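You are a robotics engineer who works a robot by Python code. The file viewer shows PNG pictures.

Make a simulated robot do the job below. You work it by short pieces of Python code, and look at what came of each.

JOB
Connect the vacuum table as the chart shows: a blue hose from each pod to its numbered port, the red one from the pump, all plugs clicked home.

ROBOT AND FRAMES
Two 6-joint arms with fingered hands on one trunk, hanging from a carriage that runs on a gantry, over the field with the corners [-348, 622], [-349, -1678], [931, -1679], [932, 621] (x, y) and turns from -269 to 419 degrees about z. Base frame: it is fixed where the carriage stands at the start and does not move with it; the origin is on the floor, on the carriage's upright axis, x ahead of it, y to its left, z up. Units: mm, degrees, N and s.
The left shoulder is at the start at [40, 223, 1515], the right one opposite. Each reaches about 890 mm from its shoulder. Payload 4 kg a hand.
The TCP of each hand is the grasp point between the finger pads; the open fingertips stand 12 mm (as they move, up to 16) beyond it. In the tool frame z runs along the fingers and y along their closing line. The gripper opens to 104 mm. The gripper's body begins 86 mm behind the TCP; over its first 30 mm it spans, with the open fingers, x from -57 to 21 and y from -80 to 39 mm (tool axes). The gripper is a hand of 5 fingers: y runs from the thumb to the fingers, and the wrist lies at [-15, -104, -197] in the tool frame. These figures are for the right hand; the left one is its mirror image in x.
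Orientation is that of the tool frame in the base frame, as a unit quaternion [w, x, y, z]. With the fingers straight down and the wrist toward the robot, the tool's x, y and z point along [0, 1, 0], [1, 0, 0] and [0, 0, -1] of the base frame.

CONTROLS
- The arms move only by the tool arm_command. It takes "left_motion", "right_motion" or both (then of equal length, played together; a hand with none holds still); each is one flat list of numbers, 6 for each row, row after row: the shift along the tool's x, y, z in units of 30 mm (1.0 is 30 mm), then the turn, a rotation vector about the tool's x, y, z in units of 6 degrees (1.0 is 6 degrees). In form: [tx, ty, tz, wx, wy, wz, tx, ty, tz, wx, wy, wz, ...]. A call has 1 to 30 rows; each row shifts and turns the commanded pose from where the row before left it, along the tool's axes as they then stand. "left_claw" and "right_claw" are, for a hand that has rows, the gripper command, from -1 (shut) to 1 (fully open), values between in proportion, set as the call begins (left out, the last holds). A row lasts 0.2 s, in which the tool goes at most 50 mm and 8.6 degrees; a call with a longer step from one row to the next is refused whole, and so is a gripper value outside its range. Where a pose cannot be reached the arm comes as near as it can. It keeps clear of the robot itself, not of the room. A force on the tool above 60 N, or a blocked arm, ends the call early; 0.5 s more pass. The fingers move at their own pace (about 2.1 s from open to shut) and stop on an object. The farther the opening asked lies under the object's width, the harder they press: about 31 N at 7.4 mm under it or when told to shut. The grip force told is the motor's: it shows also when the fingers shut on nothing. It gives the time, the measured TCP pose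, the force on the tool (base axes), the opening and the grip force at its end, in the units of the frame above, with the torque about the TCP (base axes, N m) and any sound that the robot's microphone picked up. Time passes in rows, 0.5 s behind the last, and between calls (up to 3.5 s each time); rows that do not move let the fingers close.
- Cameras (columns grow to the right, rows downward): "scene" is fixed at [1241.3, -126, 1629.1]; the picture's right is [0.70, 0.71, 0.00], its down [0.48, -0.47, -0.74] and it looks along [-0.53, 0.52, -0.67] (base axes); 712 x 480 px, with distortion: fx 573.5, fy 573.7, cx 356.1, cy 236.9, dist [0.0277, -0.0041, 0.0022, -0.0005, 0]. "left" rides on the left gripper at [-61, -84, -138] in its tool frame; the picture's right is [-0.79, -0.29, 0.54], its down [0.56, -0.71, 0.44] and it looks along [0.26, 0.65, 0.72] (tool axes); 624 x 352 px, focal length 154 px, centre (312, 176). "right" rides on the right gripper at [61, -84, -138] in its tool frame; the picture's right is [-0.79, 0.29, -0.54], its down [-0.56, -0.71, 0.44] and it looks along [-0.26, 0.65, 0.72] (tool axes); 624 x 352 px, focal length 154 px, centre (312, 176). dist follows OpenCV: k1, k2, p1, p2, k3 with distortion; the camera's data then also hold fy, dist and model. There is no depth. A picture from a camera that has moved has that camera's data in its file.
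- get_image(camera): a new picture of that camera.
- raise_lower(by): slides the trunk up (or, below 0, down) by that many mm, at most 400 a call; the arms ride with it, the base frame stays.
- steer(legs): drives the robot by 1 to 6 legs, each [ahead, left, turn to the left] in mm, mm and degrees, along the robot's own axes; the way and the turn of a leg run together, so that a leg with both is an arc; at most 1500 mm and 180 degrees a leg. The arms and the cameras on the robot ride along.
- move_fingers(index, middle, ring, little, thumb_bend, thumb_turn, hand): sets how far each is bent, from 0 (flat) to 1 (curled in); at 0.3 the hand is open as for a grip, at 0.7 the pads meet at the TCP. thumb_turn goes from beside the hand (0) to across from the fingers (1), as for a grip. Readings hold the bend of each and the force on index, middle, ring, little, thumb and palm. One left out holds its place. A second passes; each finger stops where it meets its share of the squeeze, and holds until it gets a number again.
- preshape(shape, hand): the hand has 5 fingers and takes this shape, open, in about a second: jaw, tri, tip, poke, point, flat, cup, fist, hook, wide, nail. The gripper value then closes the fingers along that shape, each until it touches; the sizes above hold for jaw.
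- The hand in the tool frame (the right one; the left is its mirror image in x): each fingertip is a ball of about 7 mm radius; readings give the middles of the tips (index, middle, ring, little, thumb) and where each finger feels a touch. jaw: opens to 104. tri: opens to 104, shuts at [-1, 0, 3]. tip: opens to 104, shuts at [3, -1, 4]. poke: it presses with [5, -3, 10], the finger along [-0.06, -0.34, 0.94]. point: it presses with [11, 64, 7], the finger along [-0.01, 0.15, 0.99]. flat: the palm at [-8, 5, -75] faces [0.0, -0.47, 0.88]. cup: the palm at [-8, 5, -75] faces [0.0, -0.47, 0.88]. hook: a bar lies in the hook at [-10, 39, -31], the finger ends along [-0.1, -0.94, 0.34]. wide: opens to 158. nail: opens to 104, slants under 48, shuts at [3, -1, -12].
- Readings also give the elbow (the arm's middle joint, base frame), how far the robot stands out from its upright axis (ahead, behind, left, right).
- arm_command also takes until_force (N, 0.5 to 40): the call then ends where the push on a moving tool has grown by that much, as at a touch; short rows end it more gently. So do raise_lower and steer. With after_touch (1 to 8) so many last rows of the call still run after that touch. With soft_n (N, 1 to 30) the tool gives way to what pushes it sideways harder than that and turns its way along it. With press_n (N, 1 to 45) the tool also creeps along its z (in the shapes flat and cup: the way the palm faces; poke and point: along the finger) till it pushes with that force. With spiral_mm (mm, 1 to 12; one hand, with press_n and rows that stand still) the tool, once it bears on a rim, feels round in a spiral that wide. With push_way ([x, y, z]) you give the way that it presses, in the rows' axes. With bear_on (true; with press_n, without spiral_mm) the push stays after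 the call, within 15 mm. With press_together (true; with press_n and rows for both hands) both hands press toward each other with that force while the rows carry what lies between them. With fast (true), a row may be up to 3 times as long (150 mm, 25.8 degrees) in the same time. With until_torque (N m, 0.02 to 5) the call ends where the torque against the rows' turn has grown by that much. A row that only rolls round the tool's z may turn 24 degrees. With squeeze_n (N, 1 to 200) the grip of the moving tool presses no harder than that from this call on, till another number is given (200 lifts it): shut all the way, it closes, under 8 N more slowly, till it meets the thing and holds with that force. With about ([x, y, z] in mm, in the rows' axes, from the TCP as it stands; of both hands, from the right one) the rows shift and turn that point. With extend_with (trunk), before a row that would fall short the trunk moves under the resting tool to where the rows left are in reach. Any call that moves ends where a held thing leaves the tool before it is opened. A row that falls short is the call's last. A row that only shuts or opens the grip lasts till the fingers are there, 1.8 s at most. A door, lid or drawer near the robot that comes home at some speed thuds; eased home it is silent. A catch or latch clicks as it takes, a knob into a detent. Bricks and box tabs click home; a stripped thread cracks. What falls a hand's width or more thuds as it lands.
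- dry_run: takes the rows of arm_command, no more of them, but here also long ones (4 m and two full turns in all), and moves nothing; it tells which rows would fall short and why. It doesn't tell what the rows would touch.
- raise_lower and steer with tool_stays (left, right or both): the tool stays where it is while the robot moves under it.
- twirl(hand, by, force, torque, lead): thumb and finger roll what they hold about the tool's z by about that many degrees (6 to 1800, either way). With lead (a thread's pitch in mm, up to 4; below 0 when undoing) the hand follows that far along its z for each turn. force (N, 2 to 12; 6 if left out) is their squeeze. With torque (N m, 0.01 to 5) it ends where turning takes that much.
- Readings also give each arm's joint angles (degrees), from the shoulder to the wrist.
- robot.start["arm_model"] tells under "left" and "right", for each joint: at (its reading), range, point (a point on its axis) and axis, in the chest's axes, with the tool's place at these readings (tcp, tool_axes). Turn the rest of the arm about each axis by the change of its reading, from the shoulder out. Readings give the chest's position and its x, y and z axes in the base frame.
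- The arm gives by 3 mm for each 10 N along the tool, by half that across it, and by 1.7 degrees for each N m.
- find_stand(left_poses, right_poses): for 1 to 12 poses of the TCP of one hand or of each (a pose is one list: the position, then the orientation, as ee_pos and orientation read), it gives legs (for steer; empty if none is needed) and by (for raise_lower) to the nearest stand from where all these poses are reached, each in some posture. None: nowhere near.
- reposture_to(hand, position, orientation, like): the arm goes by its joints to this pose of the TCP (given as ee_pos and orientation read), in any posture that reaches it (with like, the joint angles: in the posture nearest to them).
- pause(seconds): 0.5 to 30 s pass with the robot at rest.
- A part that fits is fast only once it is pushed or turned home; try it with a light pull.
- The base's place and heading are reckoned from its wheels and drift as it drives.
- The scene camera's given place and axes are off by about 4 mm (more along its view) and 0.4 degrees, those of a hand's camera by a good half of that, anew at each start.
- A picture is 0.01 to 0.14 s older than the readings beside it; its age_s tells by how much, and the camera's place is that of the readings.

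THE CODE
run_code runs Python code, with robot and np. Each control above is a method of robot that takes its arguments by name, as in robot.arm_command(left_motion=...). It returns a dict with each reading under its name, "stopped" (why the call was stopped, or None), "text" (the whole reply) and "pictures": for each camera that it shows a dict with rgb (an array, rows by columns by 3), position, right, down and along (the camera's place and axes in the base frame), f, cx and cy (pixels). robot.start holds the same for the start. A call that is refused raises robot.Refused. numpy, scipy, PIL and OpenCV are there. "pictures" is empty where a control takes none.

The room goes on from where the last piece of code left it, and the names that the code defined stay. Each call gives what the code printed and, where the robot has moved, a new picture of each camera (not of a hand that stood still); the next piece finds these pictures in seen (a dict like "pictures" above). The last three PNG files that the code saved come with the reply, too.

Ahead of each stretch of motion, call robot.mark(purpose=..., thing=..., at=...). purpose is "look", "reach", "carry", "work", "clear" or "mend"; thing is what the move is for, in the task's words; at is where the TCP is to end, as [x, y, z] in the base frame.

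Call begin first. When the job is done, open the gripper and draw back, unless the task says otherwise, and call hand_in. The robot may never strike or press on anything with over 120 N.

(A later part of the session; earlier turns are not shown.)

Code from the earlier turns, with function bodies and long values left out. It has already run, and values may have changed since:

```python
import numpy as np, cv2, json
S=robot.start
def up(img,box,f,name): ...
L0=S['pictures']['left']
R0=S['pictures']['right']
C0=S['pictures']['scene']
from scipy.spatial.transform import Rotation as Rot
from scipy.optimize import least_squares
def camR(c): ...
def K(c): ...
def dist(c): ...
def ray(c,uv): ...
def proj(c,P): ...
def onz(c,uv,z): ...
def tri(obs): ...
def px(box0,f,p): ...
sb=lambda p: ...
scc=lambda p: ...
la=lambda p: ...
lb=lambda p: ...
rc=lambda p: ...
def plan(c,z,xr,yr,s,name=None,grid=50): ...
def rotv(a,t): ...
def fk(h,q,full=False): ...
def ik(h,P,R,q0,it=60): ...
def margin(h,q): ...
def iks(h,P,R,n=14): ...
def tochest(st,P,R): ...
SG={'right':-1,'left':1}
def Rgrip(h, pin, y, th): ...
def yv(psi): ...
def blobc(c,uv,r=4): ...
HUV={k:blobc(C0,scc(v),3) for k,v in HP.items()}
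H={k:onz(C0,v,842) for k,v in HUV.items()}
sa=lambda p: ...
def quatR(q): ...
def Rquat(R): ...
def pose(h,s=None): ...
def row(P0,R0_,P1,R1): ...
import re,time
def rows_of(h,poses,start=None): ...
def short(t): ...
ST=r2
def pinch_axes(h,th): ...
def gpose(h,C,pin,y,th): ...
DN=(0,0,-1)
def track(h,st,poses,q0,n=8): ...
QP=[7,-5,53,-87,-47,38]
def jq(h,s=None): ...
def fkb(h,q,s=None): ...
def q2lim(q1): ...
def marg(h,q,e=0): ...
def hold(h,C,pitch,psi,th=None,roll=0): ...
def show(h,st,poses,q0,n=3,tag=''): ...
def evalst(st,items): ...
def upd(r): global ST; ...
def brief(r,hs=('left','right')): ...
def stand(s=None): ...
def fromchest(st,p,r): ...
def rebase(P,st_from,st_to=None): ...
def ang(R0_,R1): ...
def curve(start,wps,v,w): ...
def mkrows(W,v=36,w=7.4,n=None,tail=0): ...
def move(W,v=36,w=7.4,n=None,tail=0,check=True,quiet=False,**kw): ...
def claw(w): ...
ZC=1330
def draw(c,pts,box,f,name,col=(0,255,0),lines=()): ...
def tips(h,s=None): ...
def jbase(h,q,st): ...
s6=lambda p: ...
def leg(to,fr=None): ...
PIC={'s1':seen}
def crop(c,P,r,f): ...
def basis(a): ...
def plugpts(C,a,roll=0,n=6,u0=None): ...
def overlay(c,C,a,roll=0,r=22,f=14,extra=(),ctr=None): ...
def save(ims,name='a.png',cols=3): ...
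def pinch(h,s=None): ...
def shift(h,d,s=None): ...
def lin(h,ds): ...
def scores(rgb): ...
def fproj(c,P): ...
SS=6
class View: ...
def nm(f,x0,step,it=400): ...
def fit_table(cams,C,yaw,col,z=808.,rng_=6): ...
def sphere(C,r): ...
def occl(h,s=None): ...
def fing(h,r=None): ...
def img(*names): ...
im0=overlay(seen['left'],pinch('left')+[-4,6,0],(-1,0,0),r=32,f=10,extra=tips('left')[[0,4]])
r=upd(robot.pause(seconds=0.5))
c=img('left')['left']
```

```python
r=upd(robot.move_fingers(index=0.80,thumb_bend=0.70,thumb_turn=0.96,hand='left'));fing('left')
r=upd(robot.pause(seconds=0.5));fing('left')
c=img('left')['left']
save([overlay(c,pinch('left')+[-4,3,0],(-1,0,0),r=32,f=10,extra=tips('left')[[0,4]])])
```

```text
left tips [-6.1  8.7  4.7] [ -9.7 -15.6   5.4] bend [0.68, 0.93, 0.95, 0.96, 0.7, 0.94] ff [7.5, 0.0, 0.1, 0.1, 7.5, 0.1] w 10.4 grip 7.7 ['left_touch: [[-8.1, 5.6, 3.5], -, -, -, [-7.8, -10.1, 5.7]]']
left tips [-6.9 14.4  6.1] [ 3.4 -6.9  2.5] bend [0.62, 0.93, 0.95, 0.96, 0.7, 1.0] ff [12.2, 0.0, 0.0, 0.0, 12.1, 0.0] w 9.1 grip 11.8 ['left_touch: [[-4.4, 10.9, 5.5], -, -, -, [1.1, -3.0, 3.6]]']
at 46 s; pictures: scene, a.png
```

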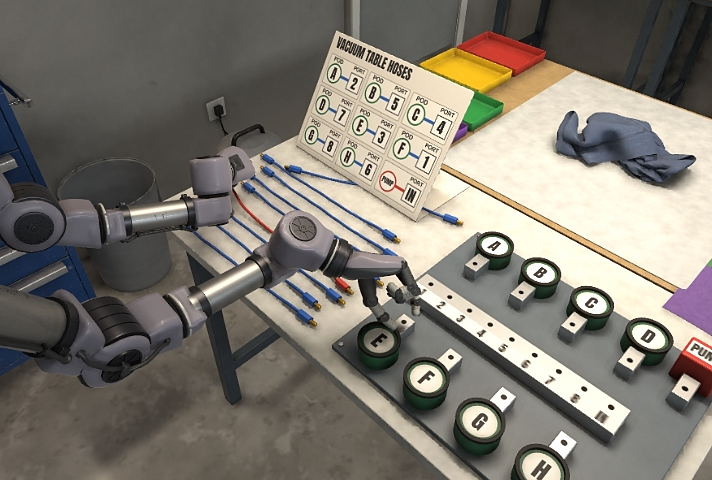

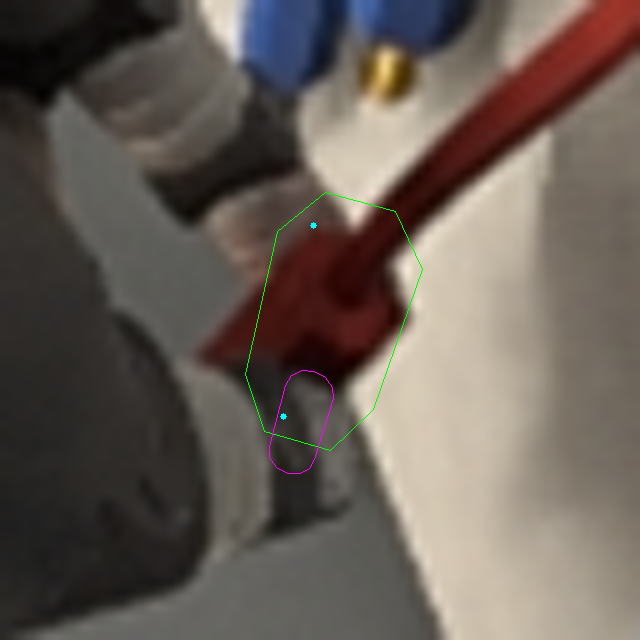

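```python
def touches(h,r=None):
    r=r or ST
    l=[l for l in r['text'].split('\n') if l.startswith(h+'_touch')]
    if not l: return [None]*5
    return [None if a is None else np.array(a) for a in eval(re.sub(r'-(?=[,\]])','None',l[0].split(':',1)[1]))]
def dirn(a0,x):
    a,u,v=basis(a0);d=a+u*np.tan(np.radians(x[0]))+v*np.tan(np.radians(x[1]));return d/np.linalg.norm(d)
def fit_hand(h,cams,col,a0,back=4,s=None,C0_=None,wprior=1.5,verbose=True):
    s=s or ST;P,R=pose(h,s);ft=np.array(s[h+'_fingertips']);mid=P+R@(ft[0]+ft[4])/2
    Cg=mid+np.array(a0)*back if C0_ is None else C0_
    oc=occl(h,s);vs=[]
    for c in cams:
        dc=np.linalg.norm(Cg-c['position'])
        vs.append(View(c,Cg,col,occ=[o for o in oc if np.linalg.norm(o.mean(0)-c['position'])<dc+2]))
    def f(x):
        a=dirn(a0,x[3:5]);C=x[:3];d=mid-C;off=d-a*(d@a)
        return -sum(v.score(C,a,x[5]) for v in vs)+wprior*(off@off)+0.05*wprior*(d@a+back)**2
    best=None
    for d in [(0,0),(15,0),(-15,0),(0,15),(0,-15)]:
        o=nm(f,np.r_[mid+dirn(a0,d)*back if C0_ is None else C0_,d,15],[2,2,2,8,8,20],250)
        if best is None or o.fun<best.fun:best=o
    o=nm(f,best.x,[1,1,1,3,3,15],400);C=o.x[:3];a=dirn(a0,o.x[3:5])
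    if verbose: print(h,'C',C,'axis',np.round(a*100),'tool C',R.T@(C-P),'tool axis',np.round(R.T@a*100),'theta %.0f'%np.degrees(np.arctan2(abs((R.T@a)[0]),(R.T@a)[2])),'back %.1f'%((C-mid)@a),'score %.0f'%-o.fun)
    return C,a,o.x[5]
fing('left',robot.get_image(camera='left')) if 'left_fingertips' in robot.get_image(camera='left') else None
c=img('left')['left']
C,a,ro=fit_hand('left',[c],'red',(-1,0,0))
save([overlay(c,C,a,ro,r=32,f=10,extra=[C-a*14.25,C-a*25,C-a*35])])
```

```text
left C [274.8 413.8 835.1] axis [-94.  34.  -0.] tool C [0.5 4.5 8. ] tool axis [63. 34. 70.] theta 42 back 4.2 score 94
at 46 s; pictures: a.png
```

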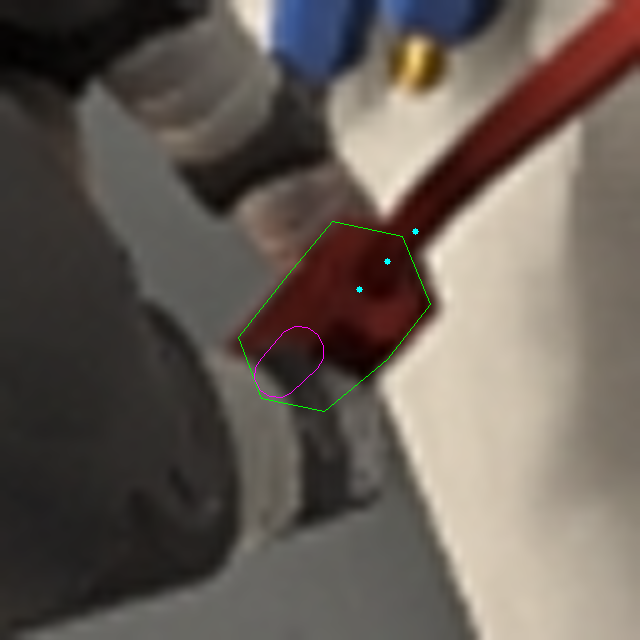

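```python
GR={}
def setgr(h,C,a,s=None):
    P,R=pose(h,s);GR[h]=(R.T@(C-P),R.T@a)
def plugnow(h,s=None):
    P,R=pose(h,s);return P+R@GR[h][0],R@GR[h][1]
def ppose(h,C,psi,pitch=90,axis=None):
    Ct,at=GR[h];yt=np.array([0,1.,0]);yt=yt-at*(yt@at);yt/=np.linalg.norm(yt)
    pin=yv(psi+SG[h]*90)*np.cos(np.radians(pitch))+np.array(DN)*np.sin(np.radians(pitch)) if axis is None else np.array(axis,float)/np.linalg.norm(axis)
    y=yv(psi);y=y-pin*(y@pin);y/=np.linalg.norm(y)
    R=np.array([pin,y,np.cross(pin,y)]).T@np.array([at,yt,np.cross(at,yt)])
    return np.array(C,float)-R@Ct,R
setgr('left',C,a)
PC={'right':np.array([3.3,-0.7,3.7]),'left':np.array([-3.3,-0.7,3.7])};SK=12.5
Lh=ppose('left',(300,410,878),75)
q=show('left',stand(),[pose('left'),Lh],jq('left'))
for st in [(380,-225,96,ZC),(400,-225,98,ZC),(360,-225,94,ZC)]:
    show('left',st,[Lh],q);show('right',st,[hold('right',(620,400,z),0,90) for z in (880,809)],QP)
robot.mark(purpose='carry',thing='red hose',at=[300,410,878])
move({'left':[Lh]},v=25,w=7);fing('left')
```

```text
left (514.6, -215.5, 85.92867042607666, 1330.1) min margin 2.2 first [ 24.1 -12.1  50.7 -72.  -54.   23.4] last [ 41.7  14.6  50.7  49.8 -83.3  -0.7]
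 left (380, -225, 96, 1330) min margin -50.0 first [ 57.6  -9.   22.1  34.9 -68.2  -2.9] last [ 57.6  -9.   22.1  34.9 -68.2  -2.9]
 right (380, -225, 96, 1330) min margin 2.3 first [ 22.7 -11.6  58.2 -75.8 -60.5  31.4] last [ 25.5  -9.2  40.2 -82.6 -56.5  48.5]
 left (400, -225, 98, 1330) min margin -50.0 first [ 70.8  -8.6   2.   39.7 -58.3 -12. ] last [ 70.8  -8.6   2.   39.7 -58.3 -12. ]
 right (400, -225, 98, 1330) min margin 1.8 first [ 22.2 -11.9  58.7 -76.2 -62.4  32.2] last [ 25.   -9.5  41.  -82.3 -58.5  48.9]
 left (360, -225, 94, 1330) min margin 9.2 first [ 53.7  -9.1  29.6  33.6 -70.1   0.4] last [ 53.7  -9.1  29.6  33.6 -70.1   0.4]
 right (360, -225, 94, 1330) min margin 2.7 first [ 23.3 -11.3  57.3 -75.4 -58.6  30.7] last [ 26.2  -8.9  39.1 -83.  -54.5  48.4]
t 49.7 stopped: None | base [508.8, -214.0, 85.9] chest [514.7, -215.6, 1330.1]
  left pos [293.6, 408.3, 885.5] F [-0.2, 0.2, -0.6] M [0.02, -0.02, 0.01] w 8.9 grip 12.1 ff [12.3, 0.0, 0.0, 0.0, 12.3, 0.0] q [ 41.8  14.7  50.5  50.1 -83.5  -0.5]
   > left_touch: [[-4.7, 11.2, 4.9], -, -, -, [0.7, -2.0, 3.2]]
   > left joints allow a turn about the tool's z of: [20.0, -70.0]
left tips [-6.9 14.4  6.1] [ 3.4 -6.9  2.5] bend [0.62, 0.93, 0.95, 0.96, 0.7, 1.0] ff [12.3, 0.0, 0.0, 0.0, 12.3, 0.0] w 8.9 grip 12.1 ['left_touch: [[-4.7, 11.2, 4.9], -, -, -, [0.7, -2.0, 3.2]]']
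at 50 s; pictures: scene, left
```

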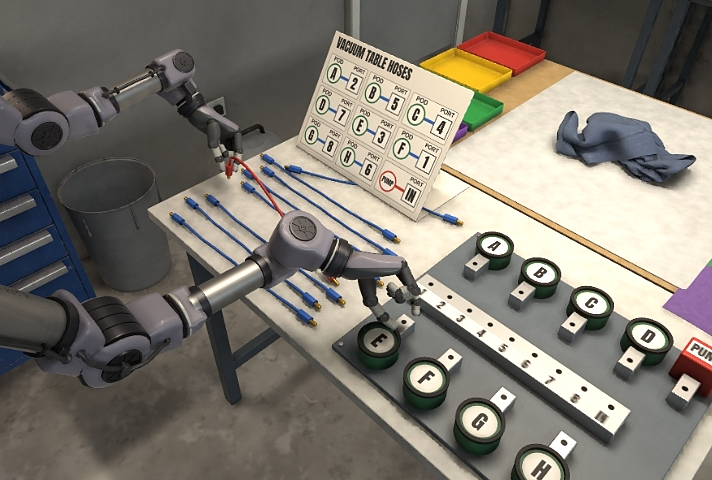

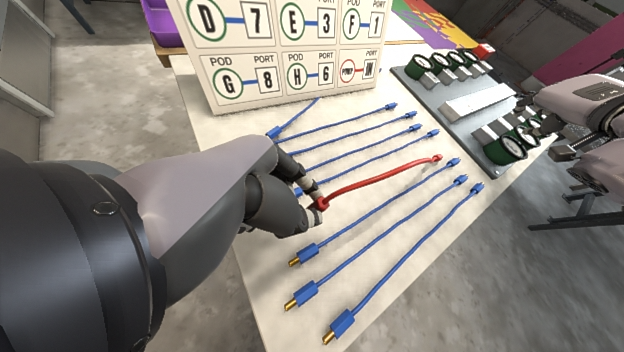

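```python
PIC['s7']=seen
C,a,ro=fit_hand('left',[seen['left'],seen['scene']],'red',DN)
save([overlay(seen['left'],C,a,ro,r=32,f=10,extra=tips('left')[[0,4]]),overlay(seen['scene'],C,a,ro,r=32,f=10,extra=tips('left')[[0,4]])])
plan(seen['left'],809,(450,800),(280,620),3,'b.png')
```

```text
left C [298.4 410.2 885.5] axis [-20. -10. -97.] tool C [-3.8  3.   2. ] tool axis [77. 19. 61.] theta 52 back -3.1 score 113
at 50 s; pictures: a.png, b.png
```

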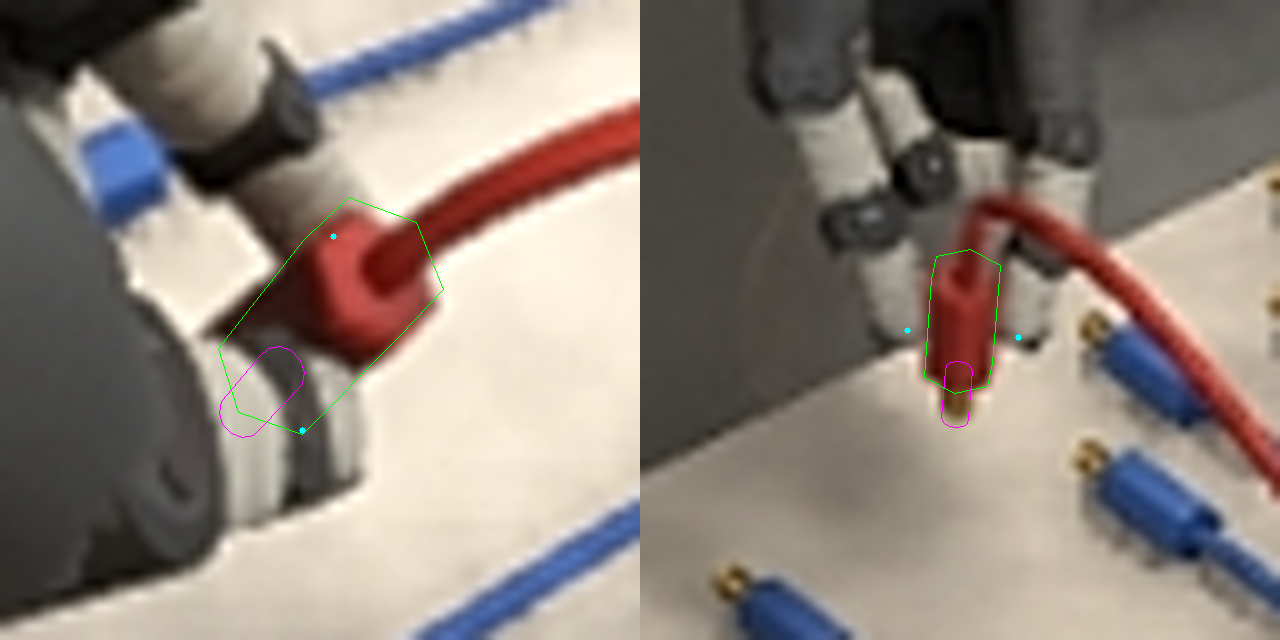

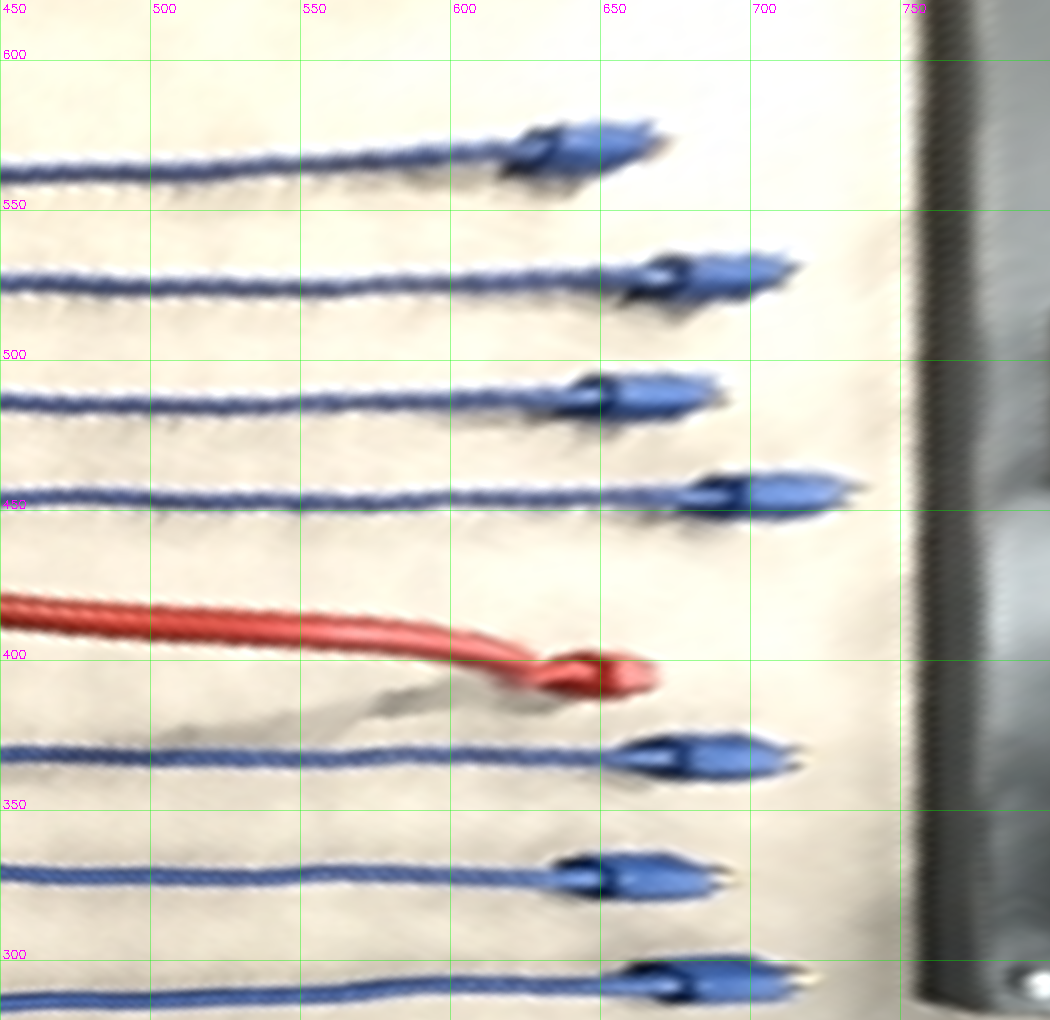

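```python
S1=(372,-228,94,ZC)
robot.mark(purpose='reach',thing='red hose plug',at=[640,400,890])
brief(upd(robot.steer(legs=[leg(S1)],tool_stays='left')));print(stand(),pinch('right'));fing('left')
```

```text
t 54.3 stopped: None | base [370.5, -228.4, 93.9] chest [372.2, -228.1, 1330.4]
  left pos [294.0, 408.4, 886.2] F [0.5, 0.3, -0.2] M [0.02, 0.02, 0.01] w 8.9 grip 12.5 ff [12.5, 0.0, 0.0, 0.0, 12.5, 0.1] q [ 56.5  -7.9  24.5  35.1 -69.   -1.4]
  right pos [634.7, 398.2, 893.8] F [-0.3, -1.0, -0.1] M [-0.01, -0.04, -0.01] w 30.6 grip 0.1 ff [0.0, 0.0, 0.1, 0.0, 0.0, 0.0] q [ 22.  -11.   61.1 -73.  -56.8  26.3]
   > left_touch: [[-5.1, 12.1, 4.7], -, -, -, [0.4, -1.7, 4.5]]
(372.2, -228.1, 93.9623343980887, 1330.4) [635.2 398.2 888.8]
left tips [-6.9 14.4  6.1] [ 3.2 -6.9  3.5] bend [0.62, 0.93, 0.95, 0.96, 0.7, 1.0] ff [12.5, 0.0, 0.0, 0.0, 12.5, 0.1] w 8.9 grip 12.5 ['left_touch: [[-5.1, 12.1, 4.7], -, -, -, [0.4, -1.7, 4.5]]']
at 55 s; pictures: scene, right
```

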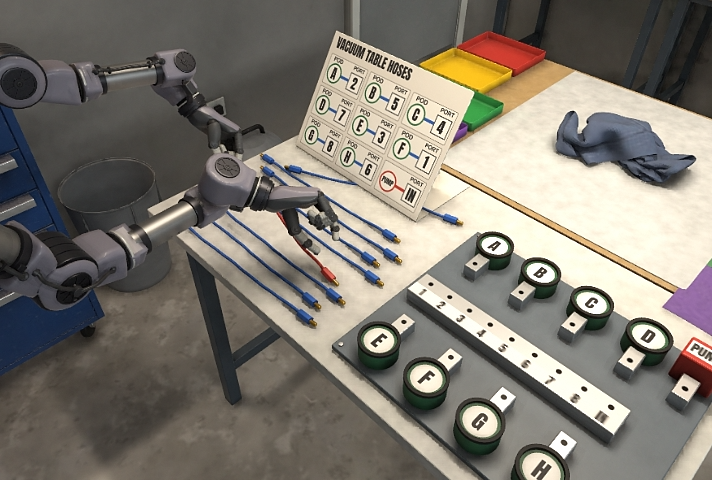

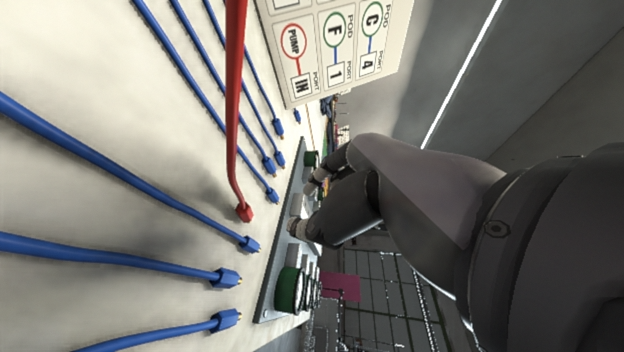

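```python
PIC['s8']=seen
def shifted(c,d):
    c2=dict(c);c2['cx']=c['cx']+d[0];c2['cy']=c['cy']+d[1];return c2
def fit_multi(cams,sig,col,C0_,a0,oc=(),prior=None,starts=((0,0),(15,0),(-15,0),(0,15),(0,-15)),roll0=15):
    C0_=np.array(C0_,float);vs=[]
    for c in cams:
        dc=np.linalg.norm(C0_-c['position'])
        vs.append(View(dict(c),C0_,col,occ=[o for o in oc if np.linalg.norm(o.mean(0)-c['position'])<dc+2 and ((o-c['position'])@camR(c)[:,2]).min()>5]))
    n=len(cams)
    def f(x):
        a=dirn(a0,x[3:5]);C=x[:3];t=0
        for i,v in enumerate(vs):
            d=x[6+2*i:8+2*i];v.c['cx']=cams[i]['cx']+d[0];v.c['cy']=cams[i]['cy']+d[1]
            t+=-v.score(C,a,x[5])+1.0*(d@d)/sig[i]**2
        return t+(prior(C,a) if prior else 0)
    best=None
    for d in starts:
        o=nm(f,np.r_[C0_,d,roll0,np.zeros(2*n)],[2,2,2,8,8,20]+[1.5]*(2*n),350)
        if best is None or o.fun<best.fun:best=o
    for k in range(2): best=nm(f,best.x,[1,1,1,4,4,15]+[.7]*(2*n),600)
    x=best.x;C=x[:3];a=dirn(a0,x[3:5])
    print('C',C,'axis',np.round(a*100),'roll %.0f'%x[5],'offs',x[6:],'score %.0f'%-best.fun)
    return C,a,x[5],[shifted(c,x[6+2*i:8+2*i]) for i,c in enumerate(cams)]
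t0=time.time()
C,a,ro,cs=fit_multi([seen['right'],seen['scene'],PIC['s7']['left']],[0.5,2,1.5],'red',(645,394,813),(0.95,0,-0.3),roll0=0)
print(time.time()-t0)
save([overlay(c,C,a,ro,r=20,f=11) for c in cs])
```

```text
C [645.4 393.4 810.9] axis [ 92.   8. -38.] roll 49 offs [ 0.1  0.2 -2.8 -1.5 -1.5  0.1] score 312
14.943275690078735
at 55 s; pictures: a.png
```

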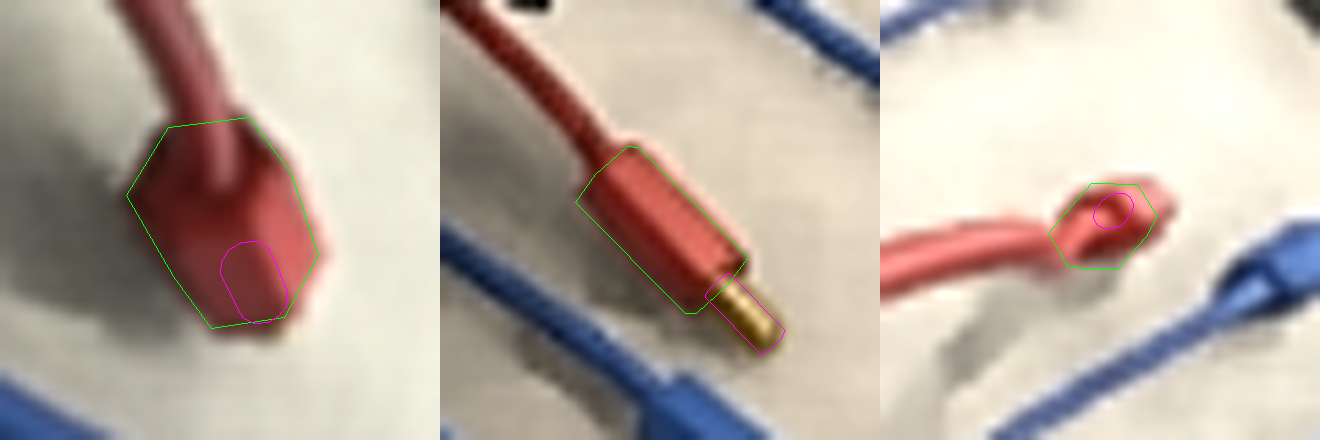

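```python
PIC['s0']=S['pictures']
PLUGS={'b1L':(278.8,275.3,180),'b2L':(253.3,326.8,180),'b3L':(277.5,366.7,180),'b5L':(295.9,454.2,180),'b6L':(254.3,485.8,180),'b7L':(277.5,526.1,180),'b8L':(234.7,559.3,180),
 'b1R':(687,291.7,0),'b2R':(661.8,326.2,0),'b3R':(685.4,366.3,0),'b5R':(703.6,453.3,0),'b6R':(661,486,0),'b7R':(685,526,0),'b8R':(642,567,0)}
OBS=[] # (camera name, camera dict, odometry group, point name, uv, sigma)
def inview(c,P,m=14):
    Q=(np.array(P)-c['position'])@camR(c)
    if Q[2]<20: return False
    u,v=proj(c,P);return m<u<c['rgb'].shape[1]-m and m<v<c['rgb'].shape[0]-m
def obs_plugs(name,c,grp,names):
    out=[]
    for k in names:
        x,y,yw=PLUGS[k]
        if not inview(c,(x,y,809),22): continue
        v=View(dict(c),np.array([x,y,809.]),'blue');a=yv(yw);C=np.array([x,y,809.])
        def f(d): v.c['cx']=c['cx']+d[0];v.c['cy']=c['cy']+d[1];return -v.score(C,a,0)
        g=min([(i,j) for i in(-4,0,4) for j in(-4,0,4)],key=f);o=nm(f,g,[1.5,1.5],80)
        area=v.mask(plugpts(C,a)[0]).sum()/SS**2;q=-o.fun/area
        if q>0.8: out.append((name,c,grp,k,proj(c,C)+o.x,0.35+0.012*np.sqrt(area)))
        print(k,o.x,'%.2f'%q,end=' | ')
    print();return out
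Ls=[k for k in PLUGS if k[-1]=='L'];Rs=[k for k in PLUGS if k[-1]=='R']
OBS+=obs_plugs('scene',C0,0,Ls+Rs)
OBS+=obs_plugs('left',L0,0,Ls+['b1R','b2R','b3R','b5R','b6R'])
OBS+=obs_plugs('right',R0,0,['b1R','b2R','b3R','b5R'])
OBS+=obs_plugs('right',PIC['s1']['right'],1,Rs)
OBS+=obs_plugs('right',PIC['s2']['right'],1,['b1R','b2R','b3R','b5R','b6R','b7R'])
OBS+=obs_plugs('right',PIC['s3']['right'],1,['b2R'])
OBS+=obs_plugs('left',PIC['s5']['left'],2,['b2L','b3L','b5L','b6L','b7L','b8L'])
OBS+=obs_plugs('left',PIC['s6']['left'],2,['b2L','b3L'])
OBS+=obs_plugs('left',PIC['s7']['left'],2,['b1L','b2L','b3L']+Rs)
OBS+=obs_plugs('right',PIC['s5']['right'],2,['b5R'])
OBS+=obs_plugs('right',PIC['s8']['right'],3,['b1R','b2R','b3R','b5R','b6R','b7R'])
print(len(OBS))
```

```text
b1L [-0.3  0. ] 0.77 | b2L [ 0.1 -0.1] 0.78 | b3L [-0.1 -0. ] 0.75 | b5L [-0.  0.] 0.73 | b6L [ 0.2 -0.2] 0.70 | b7L [0.2 0. ] 0.74 | b8L [0.2 0. ] 0.72 | b1R [-1. -0.] 0.92 | b2R [-1.1  0. ] 0.92 | b3R [-1.1  0.4] 0.93 | b5R [-1.2  0.5] 0.90 | b6R [-0.8  0.4] 0.86 | b7R [-0.8  0.6] 0.84 | b8R [-0.1  0.3] 0.85 | 
b1L [-0.5 -0.5] 1.00 | b2L [-0.9 -0.3] 1.04 | b3L [-0.7 -0.2] 0.93 | b5L [-0.4 -0.2] 0.61 | b6L [-0.5  0.3] 0.79 | b7L [-0.5 -0.4] 0.65 | b8L [-0.4 -0.2] 0.86 | b1R [-0.3  0.6] 0.18 | b2R [-0.3  0.5] 0.17 | b3R [-0.4  0.6] 0.06 | b5R [-0.5  0.3] -0.09 | b6R [-0.7  0.1] -0.09 | 
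b1R [-0.3 -0.5] 0.83 | b2R [ 0.  -0.5] 0.94 | b3R [ 0.3 -0.6] 0.93 | b5R [ 0.5 -0.8] 0.89 | 
b1R [-2.1  0. ] 0.95 | b2R [-2.6  0.6] 1.01 | b3R [-2.   0.6] 0.91 | b5R [-1.8  0.4] 0.75 | b6R [-1.7  0.4] 0.85 | b7R [-1.7  0.2] 0.74 | b8R [-1.1 -0.2] 0.79 | 
b2R [-2.2  0.7] 0.86 | b3R [-2.3  0.6] 0.73 | b5R [-1.8  0.1] 0.59 | b6R [-1.4  0.2] 0.70 | b7R [-1.2  0. ] 0.52 | 
b2R [-2.5  1.4] 0.70 | 
b2L [5.3 3.4] 0.97 | b3L [4.9 1.6] 1.02 | b5L [ 3.  -1.7] 1.01 | b6L [ 1.3 -1.2] 0.85 | b7L [ 1.2 -2.4] 0.93 | b8L [ 1.2 -1.9] 0.76 | 
b2L [3.4 2.9] 0.92 | b3L [2.9 1.1] 0.85 | 
b1L [ 1.1 -0.3] 1.09 | b2L [ 0.8 -0.7] 1.09 | b3L [ 0.5 -0.5] 1.01 | b1R [-1.4 -0.1] 0.52 | b2R [-1.3  0. ] 0.51 | b3R [-1.4  0.1] 0.38 | b5R [-1.3  0. ] 0.34 | b6R [-1.1 -0.2] 0.32 | b7R [-1.1 -0.2] 0.21 | b8R [-1.3 -0.8] 0.17 | 

b1R [-0.7 -0.5] 0.75 | b2R [-0.9 -0. ] 0.78 | b3R [-1.2  0. ] 0.69 | b5R [-0.8 -0.4] 0.53 | b6R [-0.3 -0.3] 0.62 | b7R [-0.3 -0.4] 0.42 | 
30
at 55 s; pictures: none, as the robot has not moved
```

```python
def scores(rgb):
    a=rgb.astype(np.float32);r,g,b=a[...,0],a[...,1],a[...,2];mx=a.max(2);n=0.45*mx+60
    sg=lambda x:1/(1+np.exp(-np.clip(x,-30,30)))
    blue=sg(((b-r)/n-0.21)*16)
    gr=sg((g/(r+1)-0.57)*25)
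    gold=sg(((np.minimum(r,g*1.3)-b)/n-0.42)*14)*gr
    red=sg(((r-np.maximum(g,b))/n-0.33)*16)*(1-gold)
    return dict(blue=blue,red=red,gold=gold)
def obs_plugs(name,c,grp,names):
    out=[]
    for k in names:
        x,y,yw=PLUGS[k]
        if not inview(c,(x,y,809),22): continue
        v=View(dict(c),np.array([x,y,809.]),'blue');a=yv(yw);C=np.array([x,y,809.])
        def f(d): v.c['cx']=c['cx']+d[0];v.c['cy']=c['cy']+d[1];return -v.score(C,a,0)
        g=min([(i,j) for i in(-4,0,4) for j in(-4,0,4)],key=f);o=nm(f,g,[1.5,1.5],80)
        area=v.mask(plugpts(C,a)[0]).sum()/SS**2
        out.append((name,c,grp,k,proj(c,C)+o.x,0.3+0.015*np.sqrt(area)))
    return out
OBS=obs_plugs('scene',C0,0,Ls+Rs)+obs_plugs('left',L0,0,Ls+['b1R','b2R','b3R','b5R','b6R'])+obs_plugs('right',R0,0,['b1R','b2R','b3R','b5R'])
OBS+=obs_plugs('right',PIC['s1']['right'],1,Rs)+obs_plugs('right',PIC['s2']['right'],1,['b1R','b2R','b3R','b5R','b6R','b7R'])+obs_plugs('right',PIC['s3']['right'],1,['b2R'])
OBS+=obs_plugs('left',PIC['s5']['left'],2,['b2L','b3L','b5L','b6L','b7L','b8L'])+obs_plugs('left',PIC['s6']['left'],2,['b2L','b3L'])+obs_plugs('left',PIC['s7']['left'],2,['b1L','b2L','b3L']+Rs)
OBS+=obs_plugs('right',PIC['s8']['right'],3,['b1R','b2R','b3R','b5R','b6R','b7R'])
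for k in H: OBS.append(('scene',C0,0,k,HUV[k],0.15))
def holeobs(name,c,grp,ks,r=3,off=(0,0)):
    out=[]
    for k in ks:
        if not inview(c,H[k],8):continue
        p=proj(c,H[k])+off;uv=blobc(c,p,r);out.append((name,c,grp,k,uv,0.3));print(k,uv-p,end=' | ')
    print();return out
OBS+=holeobs('right',R0,0,['E','F'],3,(-1,-1))
OBS+=holeobs('right',PIC['s1']['right'],1,['1','2','E','A'],2,(-1,0))
OBS+=holeobs('right',PIC['s5']['right'],2,['E'],3)
save([crop(PIC['s1']['right'],H['2'],50,6)[0],crop(PIC['s5']['right'],H['E'],50,6)[0]])
CAL={k:np.zeros(6) for k in('scene','left','right')}
def calcam(name,c,cal=None,odo=None):
    x=CAL[name] if cal is None else cal;R=camR(c);c2={k:v for k,v in c.items() if k!='_R'}
    p=np.array(c['position'],float)+R@x[:3];R=R@Rot.from_rotvec(np.radians(x[3:])).as_matrix()
    if odo is not None:
        Rz=rotv([0,0,1],odo[2]);o=np.array([700,450,0.]);p=Rz@(p-o)+o+np.array([odo[0],odo[1],0]);R=Rz@R
    c2.update(position=p,right=R[:,0],down=R[:,1],along=R[:,2],_R=R);return c2
def BA(OBS,ng,verbose=True):
    names=sorted({o[3] for o in OBS});ix={k:i for i,k in enumerate(names)}
    X0=np.array([PLUGS[k][:2] if k in PLUGS else H[k][:2] for k in names],float)
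    cams={};[cams.setdefault(id(o[1]),(o[0],o[1],o[2],[]))[3].append(o) for o in OBS]
    def un(x): return dict(scene=x[:6],left=x[6:12],right=x[12:18]),np.vstack([np.zeros(3),x[18:18+3*ng].reshape(-1,3)]),x[18+3*ng:20+3*ng],x[20+3*ng:].reshape(-1,2)
    def f(x):
        cal,odo,zz,X=un(x);res=[]
        for nme,c,g,os_ in cams.values():
            c2=calcam(nme,c,cal[nme],odo[g] if nme!='scene' else None)
            P=np.array([[*X[ix[o[3]]],zz[0] if o[3] in PLUGS else zz[1]] for o in os_])
            res.append(((fproj(c2,P)-np.array([o[4] for o in os_]))/np.array([o[5] for o in os_])[:,None]).ravel())
        res+=[cal['scene']/[3,3,5,.3,.3,.3],cal['left']/[1.5,1.5,2.5,.2,.2,.2],cal['right']/[1.5,1.5,2.5,.2,.2,.2],(odo[1:]/[8,8,1]).ravel(),[(zz[0]-807)/0.7,(zz[1]-840)/5]]
        return np.concatenate(res)
    o=least_squares(f,np.r_[np.zeros(18+3*ng),807,840,X0.ravel()],loss='soft_l1')
    cal,odo,zz,X=un(o.x)
    if verbose:
        print({k:np.round(v,2).tolist() for k,v in cal.items()});print(np.round(odo,2).tolist(),zz,'rms',np.sqrt(np.mean(o.fun**2)))
    return cal,odo,zz,{k:np.r_[X[ix[k]],zz[0] if k in PLUGS else zz[1]] for k in names}
cal,odo,zz,W=BA(OBS,3)
for k in W:print(k,W[k],end='; ')
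```

```text
E [-0.3 -0.7] | F [ 0.5 -1.4] | 
1 [ 0.2 -1.1] | 2 [ 0.2 -1.2] | E [ 0.2 -1.3] | A [ 0.3 -1.2] | 
E [-0.6 -0.8] | 
{'scene': [1.23, 0.67, -2.94, -0.04, 0.01, -0.15], 'left': [1.8, -1.1, 1.12, -0.14, 0.06, 0.25], 'right': [-1.28, 0.11, 0.32, -0.43, 0.11, -0.11]}
[[0.0, 0.0, 0.0], [-1.08, 2.43, 0.11], [-2.54, 0.83, -0.05], [-1.86, 1.25, -0.25]] [806.4 838.4] rms 0.5268051861484874
1 [815.4 495.7 838.4]; 2 [860.6 495.5 838.4]; 3 [905.8 495.4 838.4]; 4 [950.9 495.4 838.4]; 5 [995.8 495.2 838.4]; 6 [1040.9  495.   838.4]; 7 [1086.   494.9  838.4]; 8 [1131.   494.6  838.4]; A [840.5 599.7 838.4]; B [946.1 599.3 838.4]; C [1051.   599.   838.4]; D [1156.1  598.5  838.4]; E [840.4 391.4 838.4]; F [945.7 391.4 838.4]; G [1050.8  391.   838.4]; H [1155.9  390.7  838.4]; IN [1176.1  494.6  838.4]; P [1241.2  609.3  838.4]; b1L [279.2 274.5 806.4]; b1R [686.8 291.7 806.4]; b2L [253.6 326.4 806.4]; b2R [661.7 326.3 806.4]; b3L [277.8 366.4 806.4]; b3R [685.5 366.1 806.4]; b5L [296.4 454.5 806.4]; b5R [703.8 453.  806.4]; b6L [254.2 487.  806.4]; b6R [661.4 486.4 806.4]; b7L [278.4 527.1 806.4]; b7R [685.3 526.2 806.4]; b8L [235.6 560.5 806.4]; b8R [642.7 568.5 806.4];
at 55 s; pictures: a.png
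```

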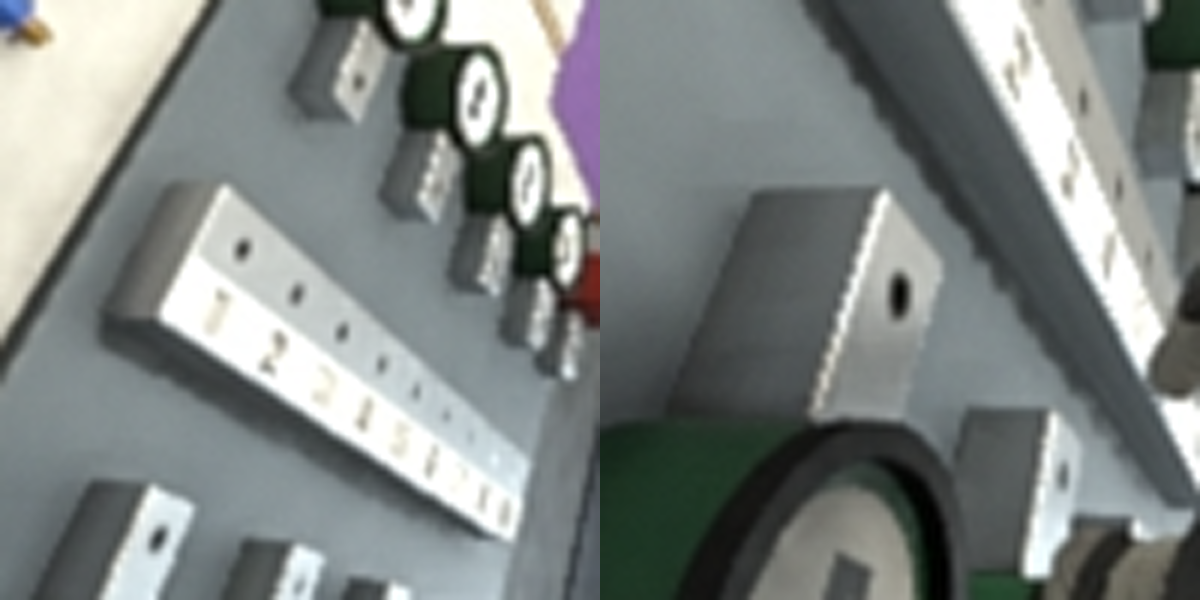

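```python
CAL=cal;ODO=odo[3].copy();HW={k:W[k].copy() for k in H}
O0=np.array([700,450,0.])
def w2r(P,odo=None):
    odo=ODO if odo is None else odo;return (np.array(P,float)-O0-np.array([odo[0],odo[1],0]))@rotv([0,0,1],odo[2])+O0
def cam(name,pics=None):
    c=calcam(name,(pics or seen)[name])
    if name=='scene':
        R=rotv([0,0,1],-ODO[2])@c['_R'];c.update(position=w2r(c['position']),right=R[:,0],down=R[:,1],along=R[:,2],_R=R)
    return c
C,a,ro,cs=fit_multi([cam('right',PIC['s8']),cam('scene',PIC['s8'])],[0.3,0.4],'red',(645,394,811),(0.95,0,-0.3),roll0=0,starts=((0,0),))
save([overlay(c,C,a,ro,r=20,f=11) for c in cs])
def graspose(h,G,a,roll,th):
    a=np.array(a,float);a/=np.linalg.norm(a);y=np.cross([0,0,1.],a)*(-SG[h]);y/=np.linalg.norm(y);up_=np.cross(a,y)*(-SG[h])
    return gpose(h,G,a,y*np.cos(np.radians(roll))-up_*np.sin(np.radians(roll)),th)
G=C-4*a;gp=graspose('right',G,a,13,40)
print(G,[gp[0]+gp[1]@np.array(t) for t in ([6.6,14,4.2],[0,-15,3.2],[7,19,4.2],[0,-20,3.2])])
show('right',stand(),[pose('right'),(gp[0]+[0,0,25],gp[1]),gp],jq('right'))
```

```text
C [644.3 390.5 812.3] axis [ 92.   8. -38.] roll 47 offs [ 0.1 -0.1 -0.3  0.3] score 309
[640.6 390.2 813.8] [array([638.3, 404.7, 810.2]), array([643. , 376.2, 817.3]), array([638. , 409.6, 809.5]), array([642.9, 371.2, 817.9])]
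 right (372.2, -228.1, 93.9623343980887, 1330.4) min margin 2.6 first [ 22.1 -11.1  61.1 -73.1 -56.9  26.3] last [ 25.   -5.8  59.6 -38.  -57.9   7.9]
at 55 s; pictures: a.png
```

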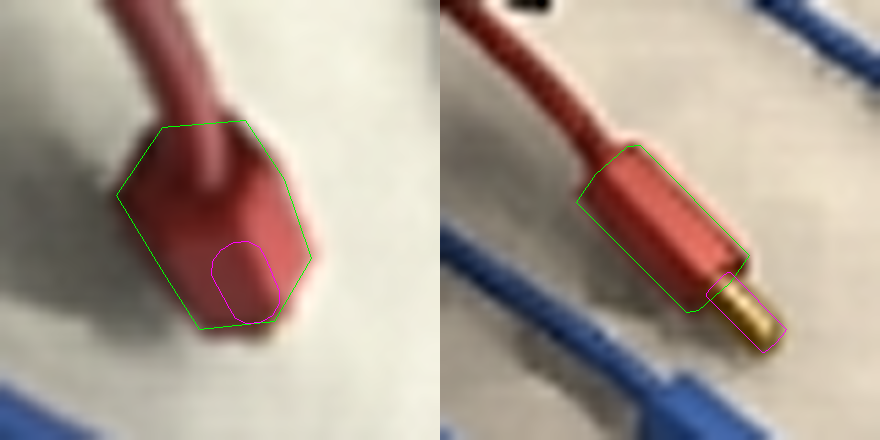

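```python
G=C-4*a+[0,0,0.6];gp=graspose('right',G,a,16,40);Cp,ap,rop=C,a,ro
robot.mark(purpose='reach',thing='red hose plug',at=np.round(gp[0]).tolist())
move({'right':[(gp[0]+[0,0,28],gp[1]),(gp[0]+[0,0,2],gp[1])]},v=20,right_claw=claw(25),squeeze_n=8);fing('right')
print(gp[0]-pose('right')[0],ang(gp[1],pose('right')[1]),tips('right')[[0,4]])
pics=img('right','scene')
C,a,ro,cs=fit_multi([cam('right',pics),cam('scene',pics)],[0.3,0.4],'red',Cp,ap,oc=occl('right'),roll0=rop,starts=((0,0),))
save([overlay(c,C,a,ro,r=26,f=12,extra=tips('right')[[0,4]]) for c in cs])
```

```text
t 56.4 stopped: None | base [370.5, -228.4, 93.9] chest [372.2, -228.1, 1330.4]
  right pos [642.2, 391.4, 820.4] F [-1.2, -0.9, -0.8] M [0.03, -0.01, 0.01] w 24.4 grip 0.0 ff [0.1, 0.0, 0.0, 0.0, 0.0, 0.0] q [ 26.3  -5.7  58.8 -36.2 -60.    4.9]
   > left_touch: [[-5.6, 12.5, 5.2], -, -, -, [0.7, -2.1, 3.8]]
   > right joints allow a turn about the tool's z of: [60.0, -70.0]
right tips [ 7.3 18.7  4. ] [  0.2 -21.8   3.2] bend [0.61, 0.93, 0.95, 0.96, 0.61, 1.0] ff [0.1, 0.0, 0.0, 0.0, 0.0, 0.0] w 24.4 grip 0.0 []
[-0.5  0.2 -1.3] 0.1557532051463974 [[637.8 408.8 810.6]
 [643.5 369.4 820.9]]
C [645.1 389.2 812.3] axis [ 91.  10. -40.] roll 48 offs [ 0.  -0.  -0.1 -0.1] score 266
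at 57 s; pictures: scene, right, a.png
```

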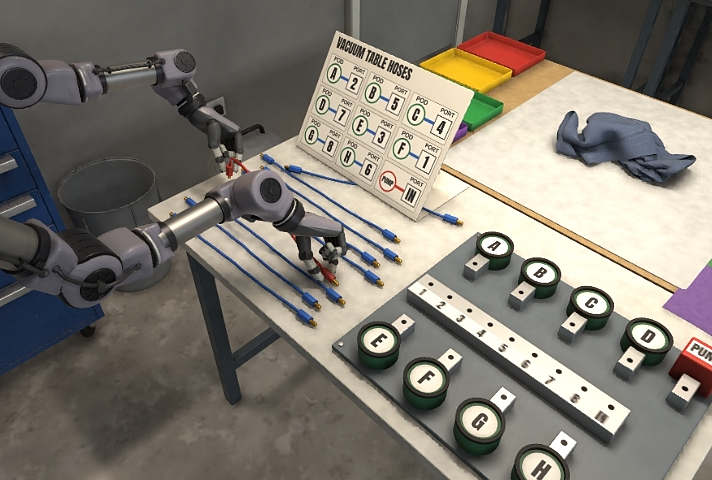

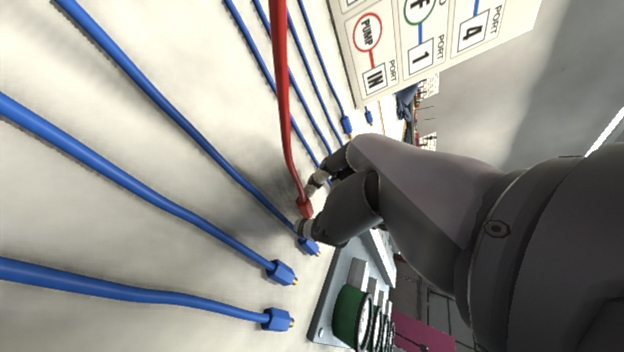

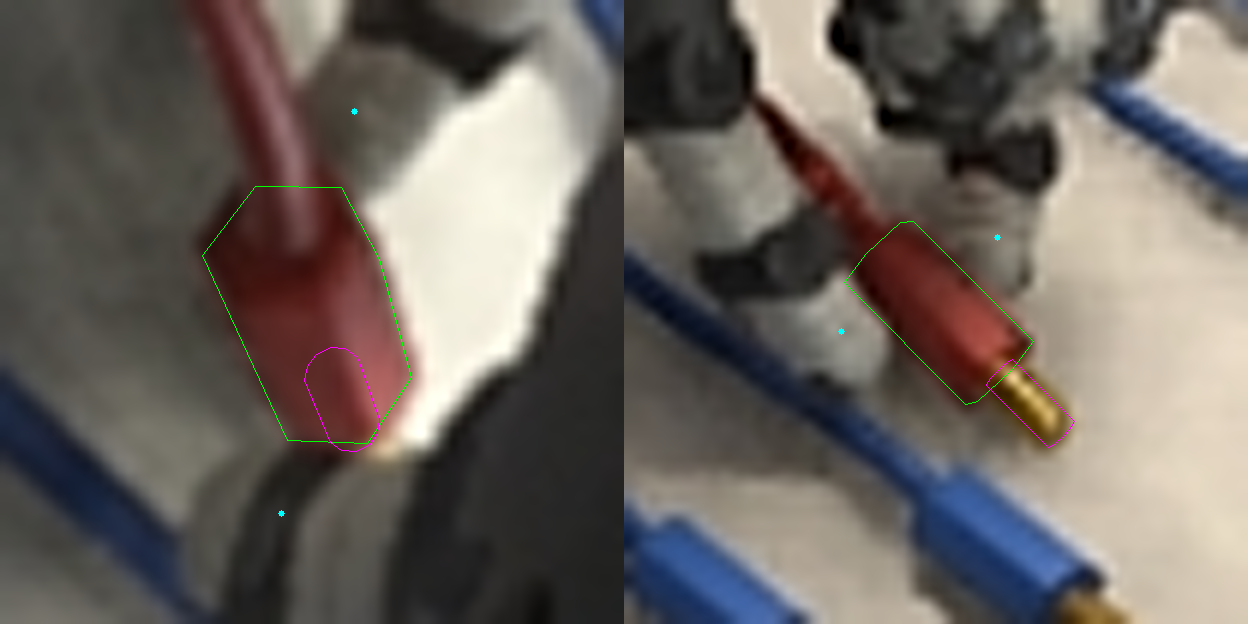

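```python
r=upd(robot.arm_command(right_motion=lin('right',[(0.8,0,-1.2)]+[(0,0,0)]*5),right_claw=-1,squeeze_n=8));brief(r,['right']);fing('right')
pics=img('right','scene')
C,a,ro,cs=fit_multi([cam('right',pics),cam('scene',pics)],[0.3,0.4],'red',C,a,oc=occl('right'),roll0=ro,starts=((0,0),))
save([overlay(c,C,a,ro,r=26,f=12,extra=tips('right')[[0,4]]) for c in cs])
setgr('right',C,a);print(GR['right'][0],GR['right'][1]*100)
```

```text
t 58.3 stopped: None | base [370.5, -228.4, 93.9] chest [372.2, -228.1, 1330.4]
  right pos [642.5, 390.8, 819.2] F [0.6, 0.4, 0.6] M [0.01, 0.01, -0.01] w 12.9 grip 8.1 ff [6.6, 0.0, 0.0, 0.0, 6.5, 0.0] q [ 26.3  -5.5  58.7 -36.1 -59.8   5. ]
   > left_touch: [[-4.7, 11.9, 4.7], -, -, -, [0.5, -2.2, 4.0]]
   > right_touch: [[4.8, 6.6, 3.6], -, -, -, [1.2, -6.8, 3.0]]
   > right joints allow a turn about the tool's z of: [60.0, -70.0]
right tips [ 6.2 11.1  4.3] [ -0.7 -12.5   2.3] bend [0.67, 0.97, 0.99, 1.0, 0.65, 1.0] ff [6.6, 0.0, 0.0, 0.0, 6.5, 0.0] w 12.9 grip 8.1 ['right_touch: [[4.8, 6.6, 3.6], -, -, -, [1.2, -6.8, 3.0]]']
C [645.2 388.2 812.3] axis [ 92.  13. -37.] roll 52 offs [ 0.   0.  -0.2  0. ] score 103
[ 1.2 -1.5  7.6] [-63.2  19.   75.2]
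at 59 s; pictures: scene, right, a.png
```

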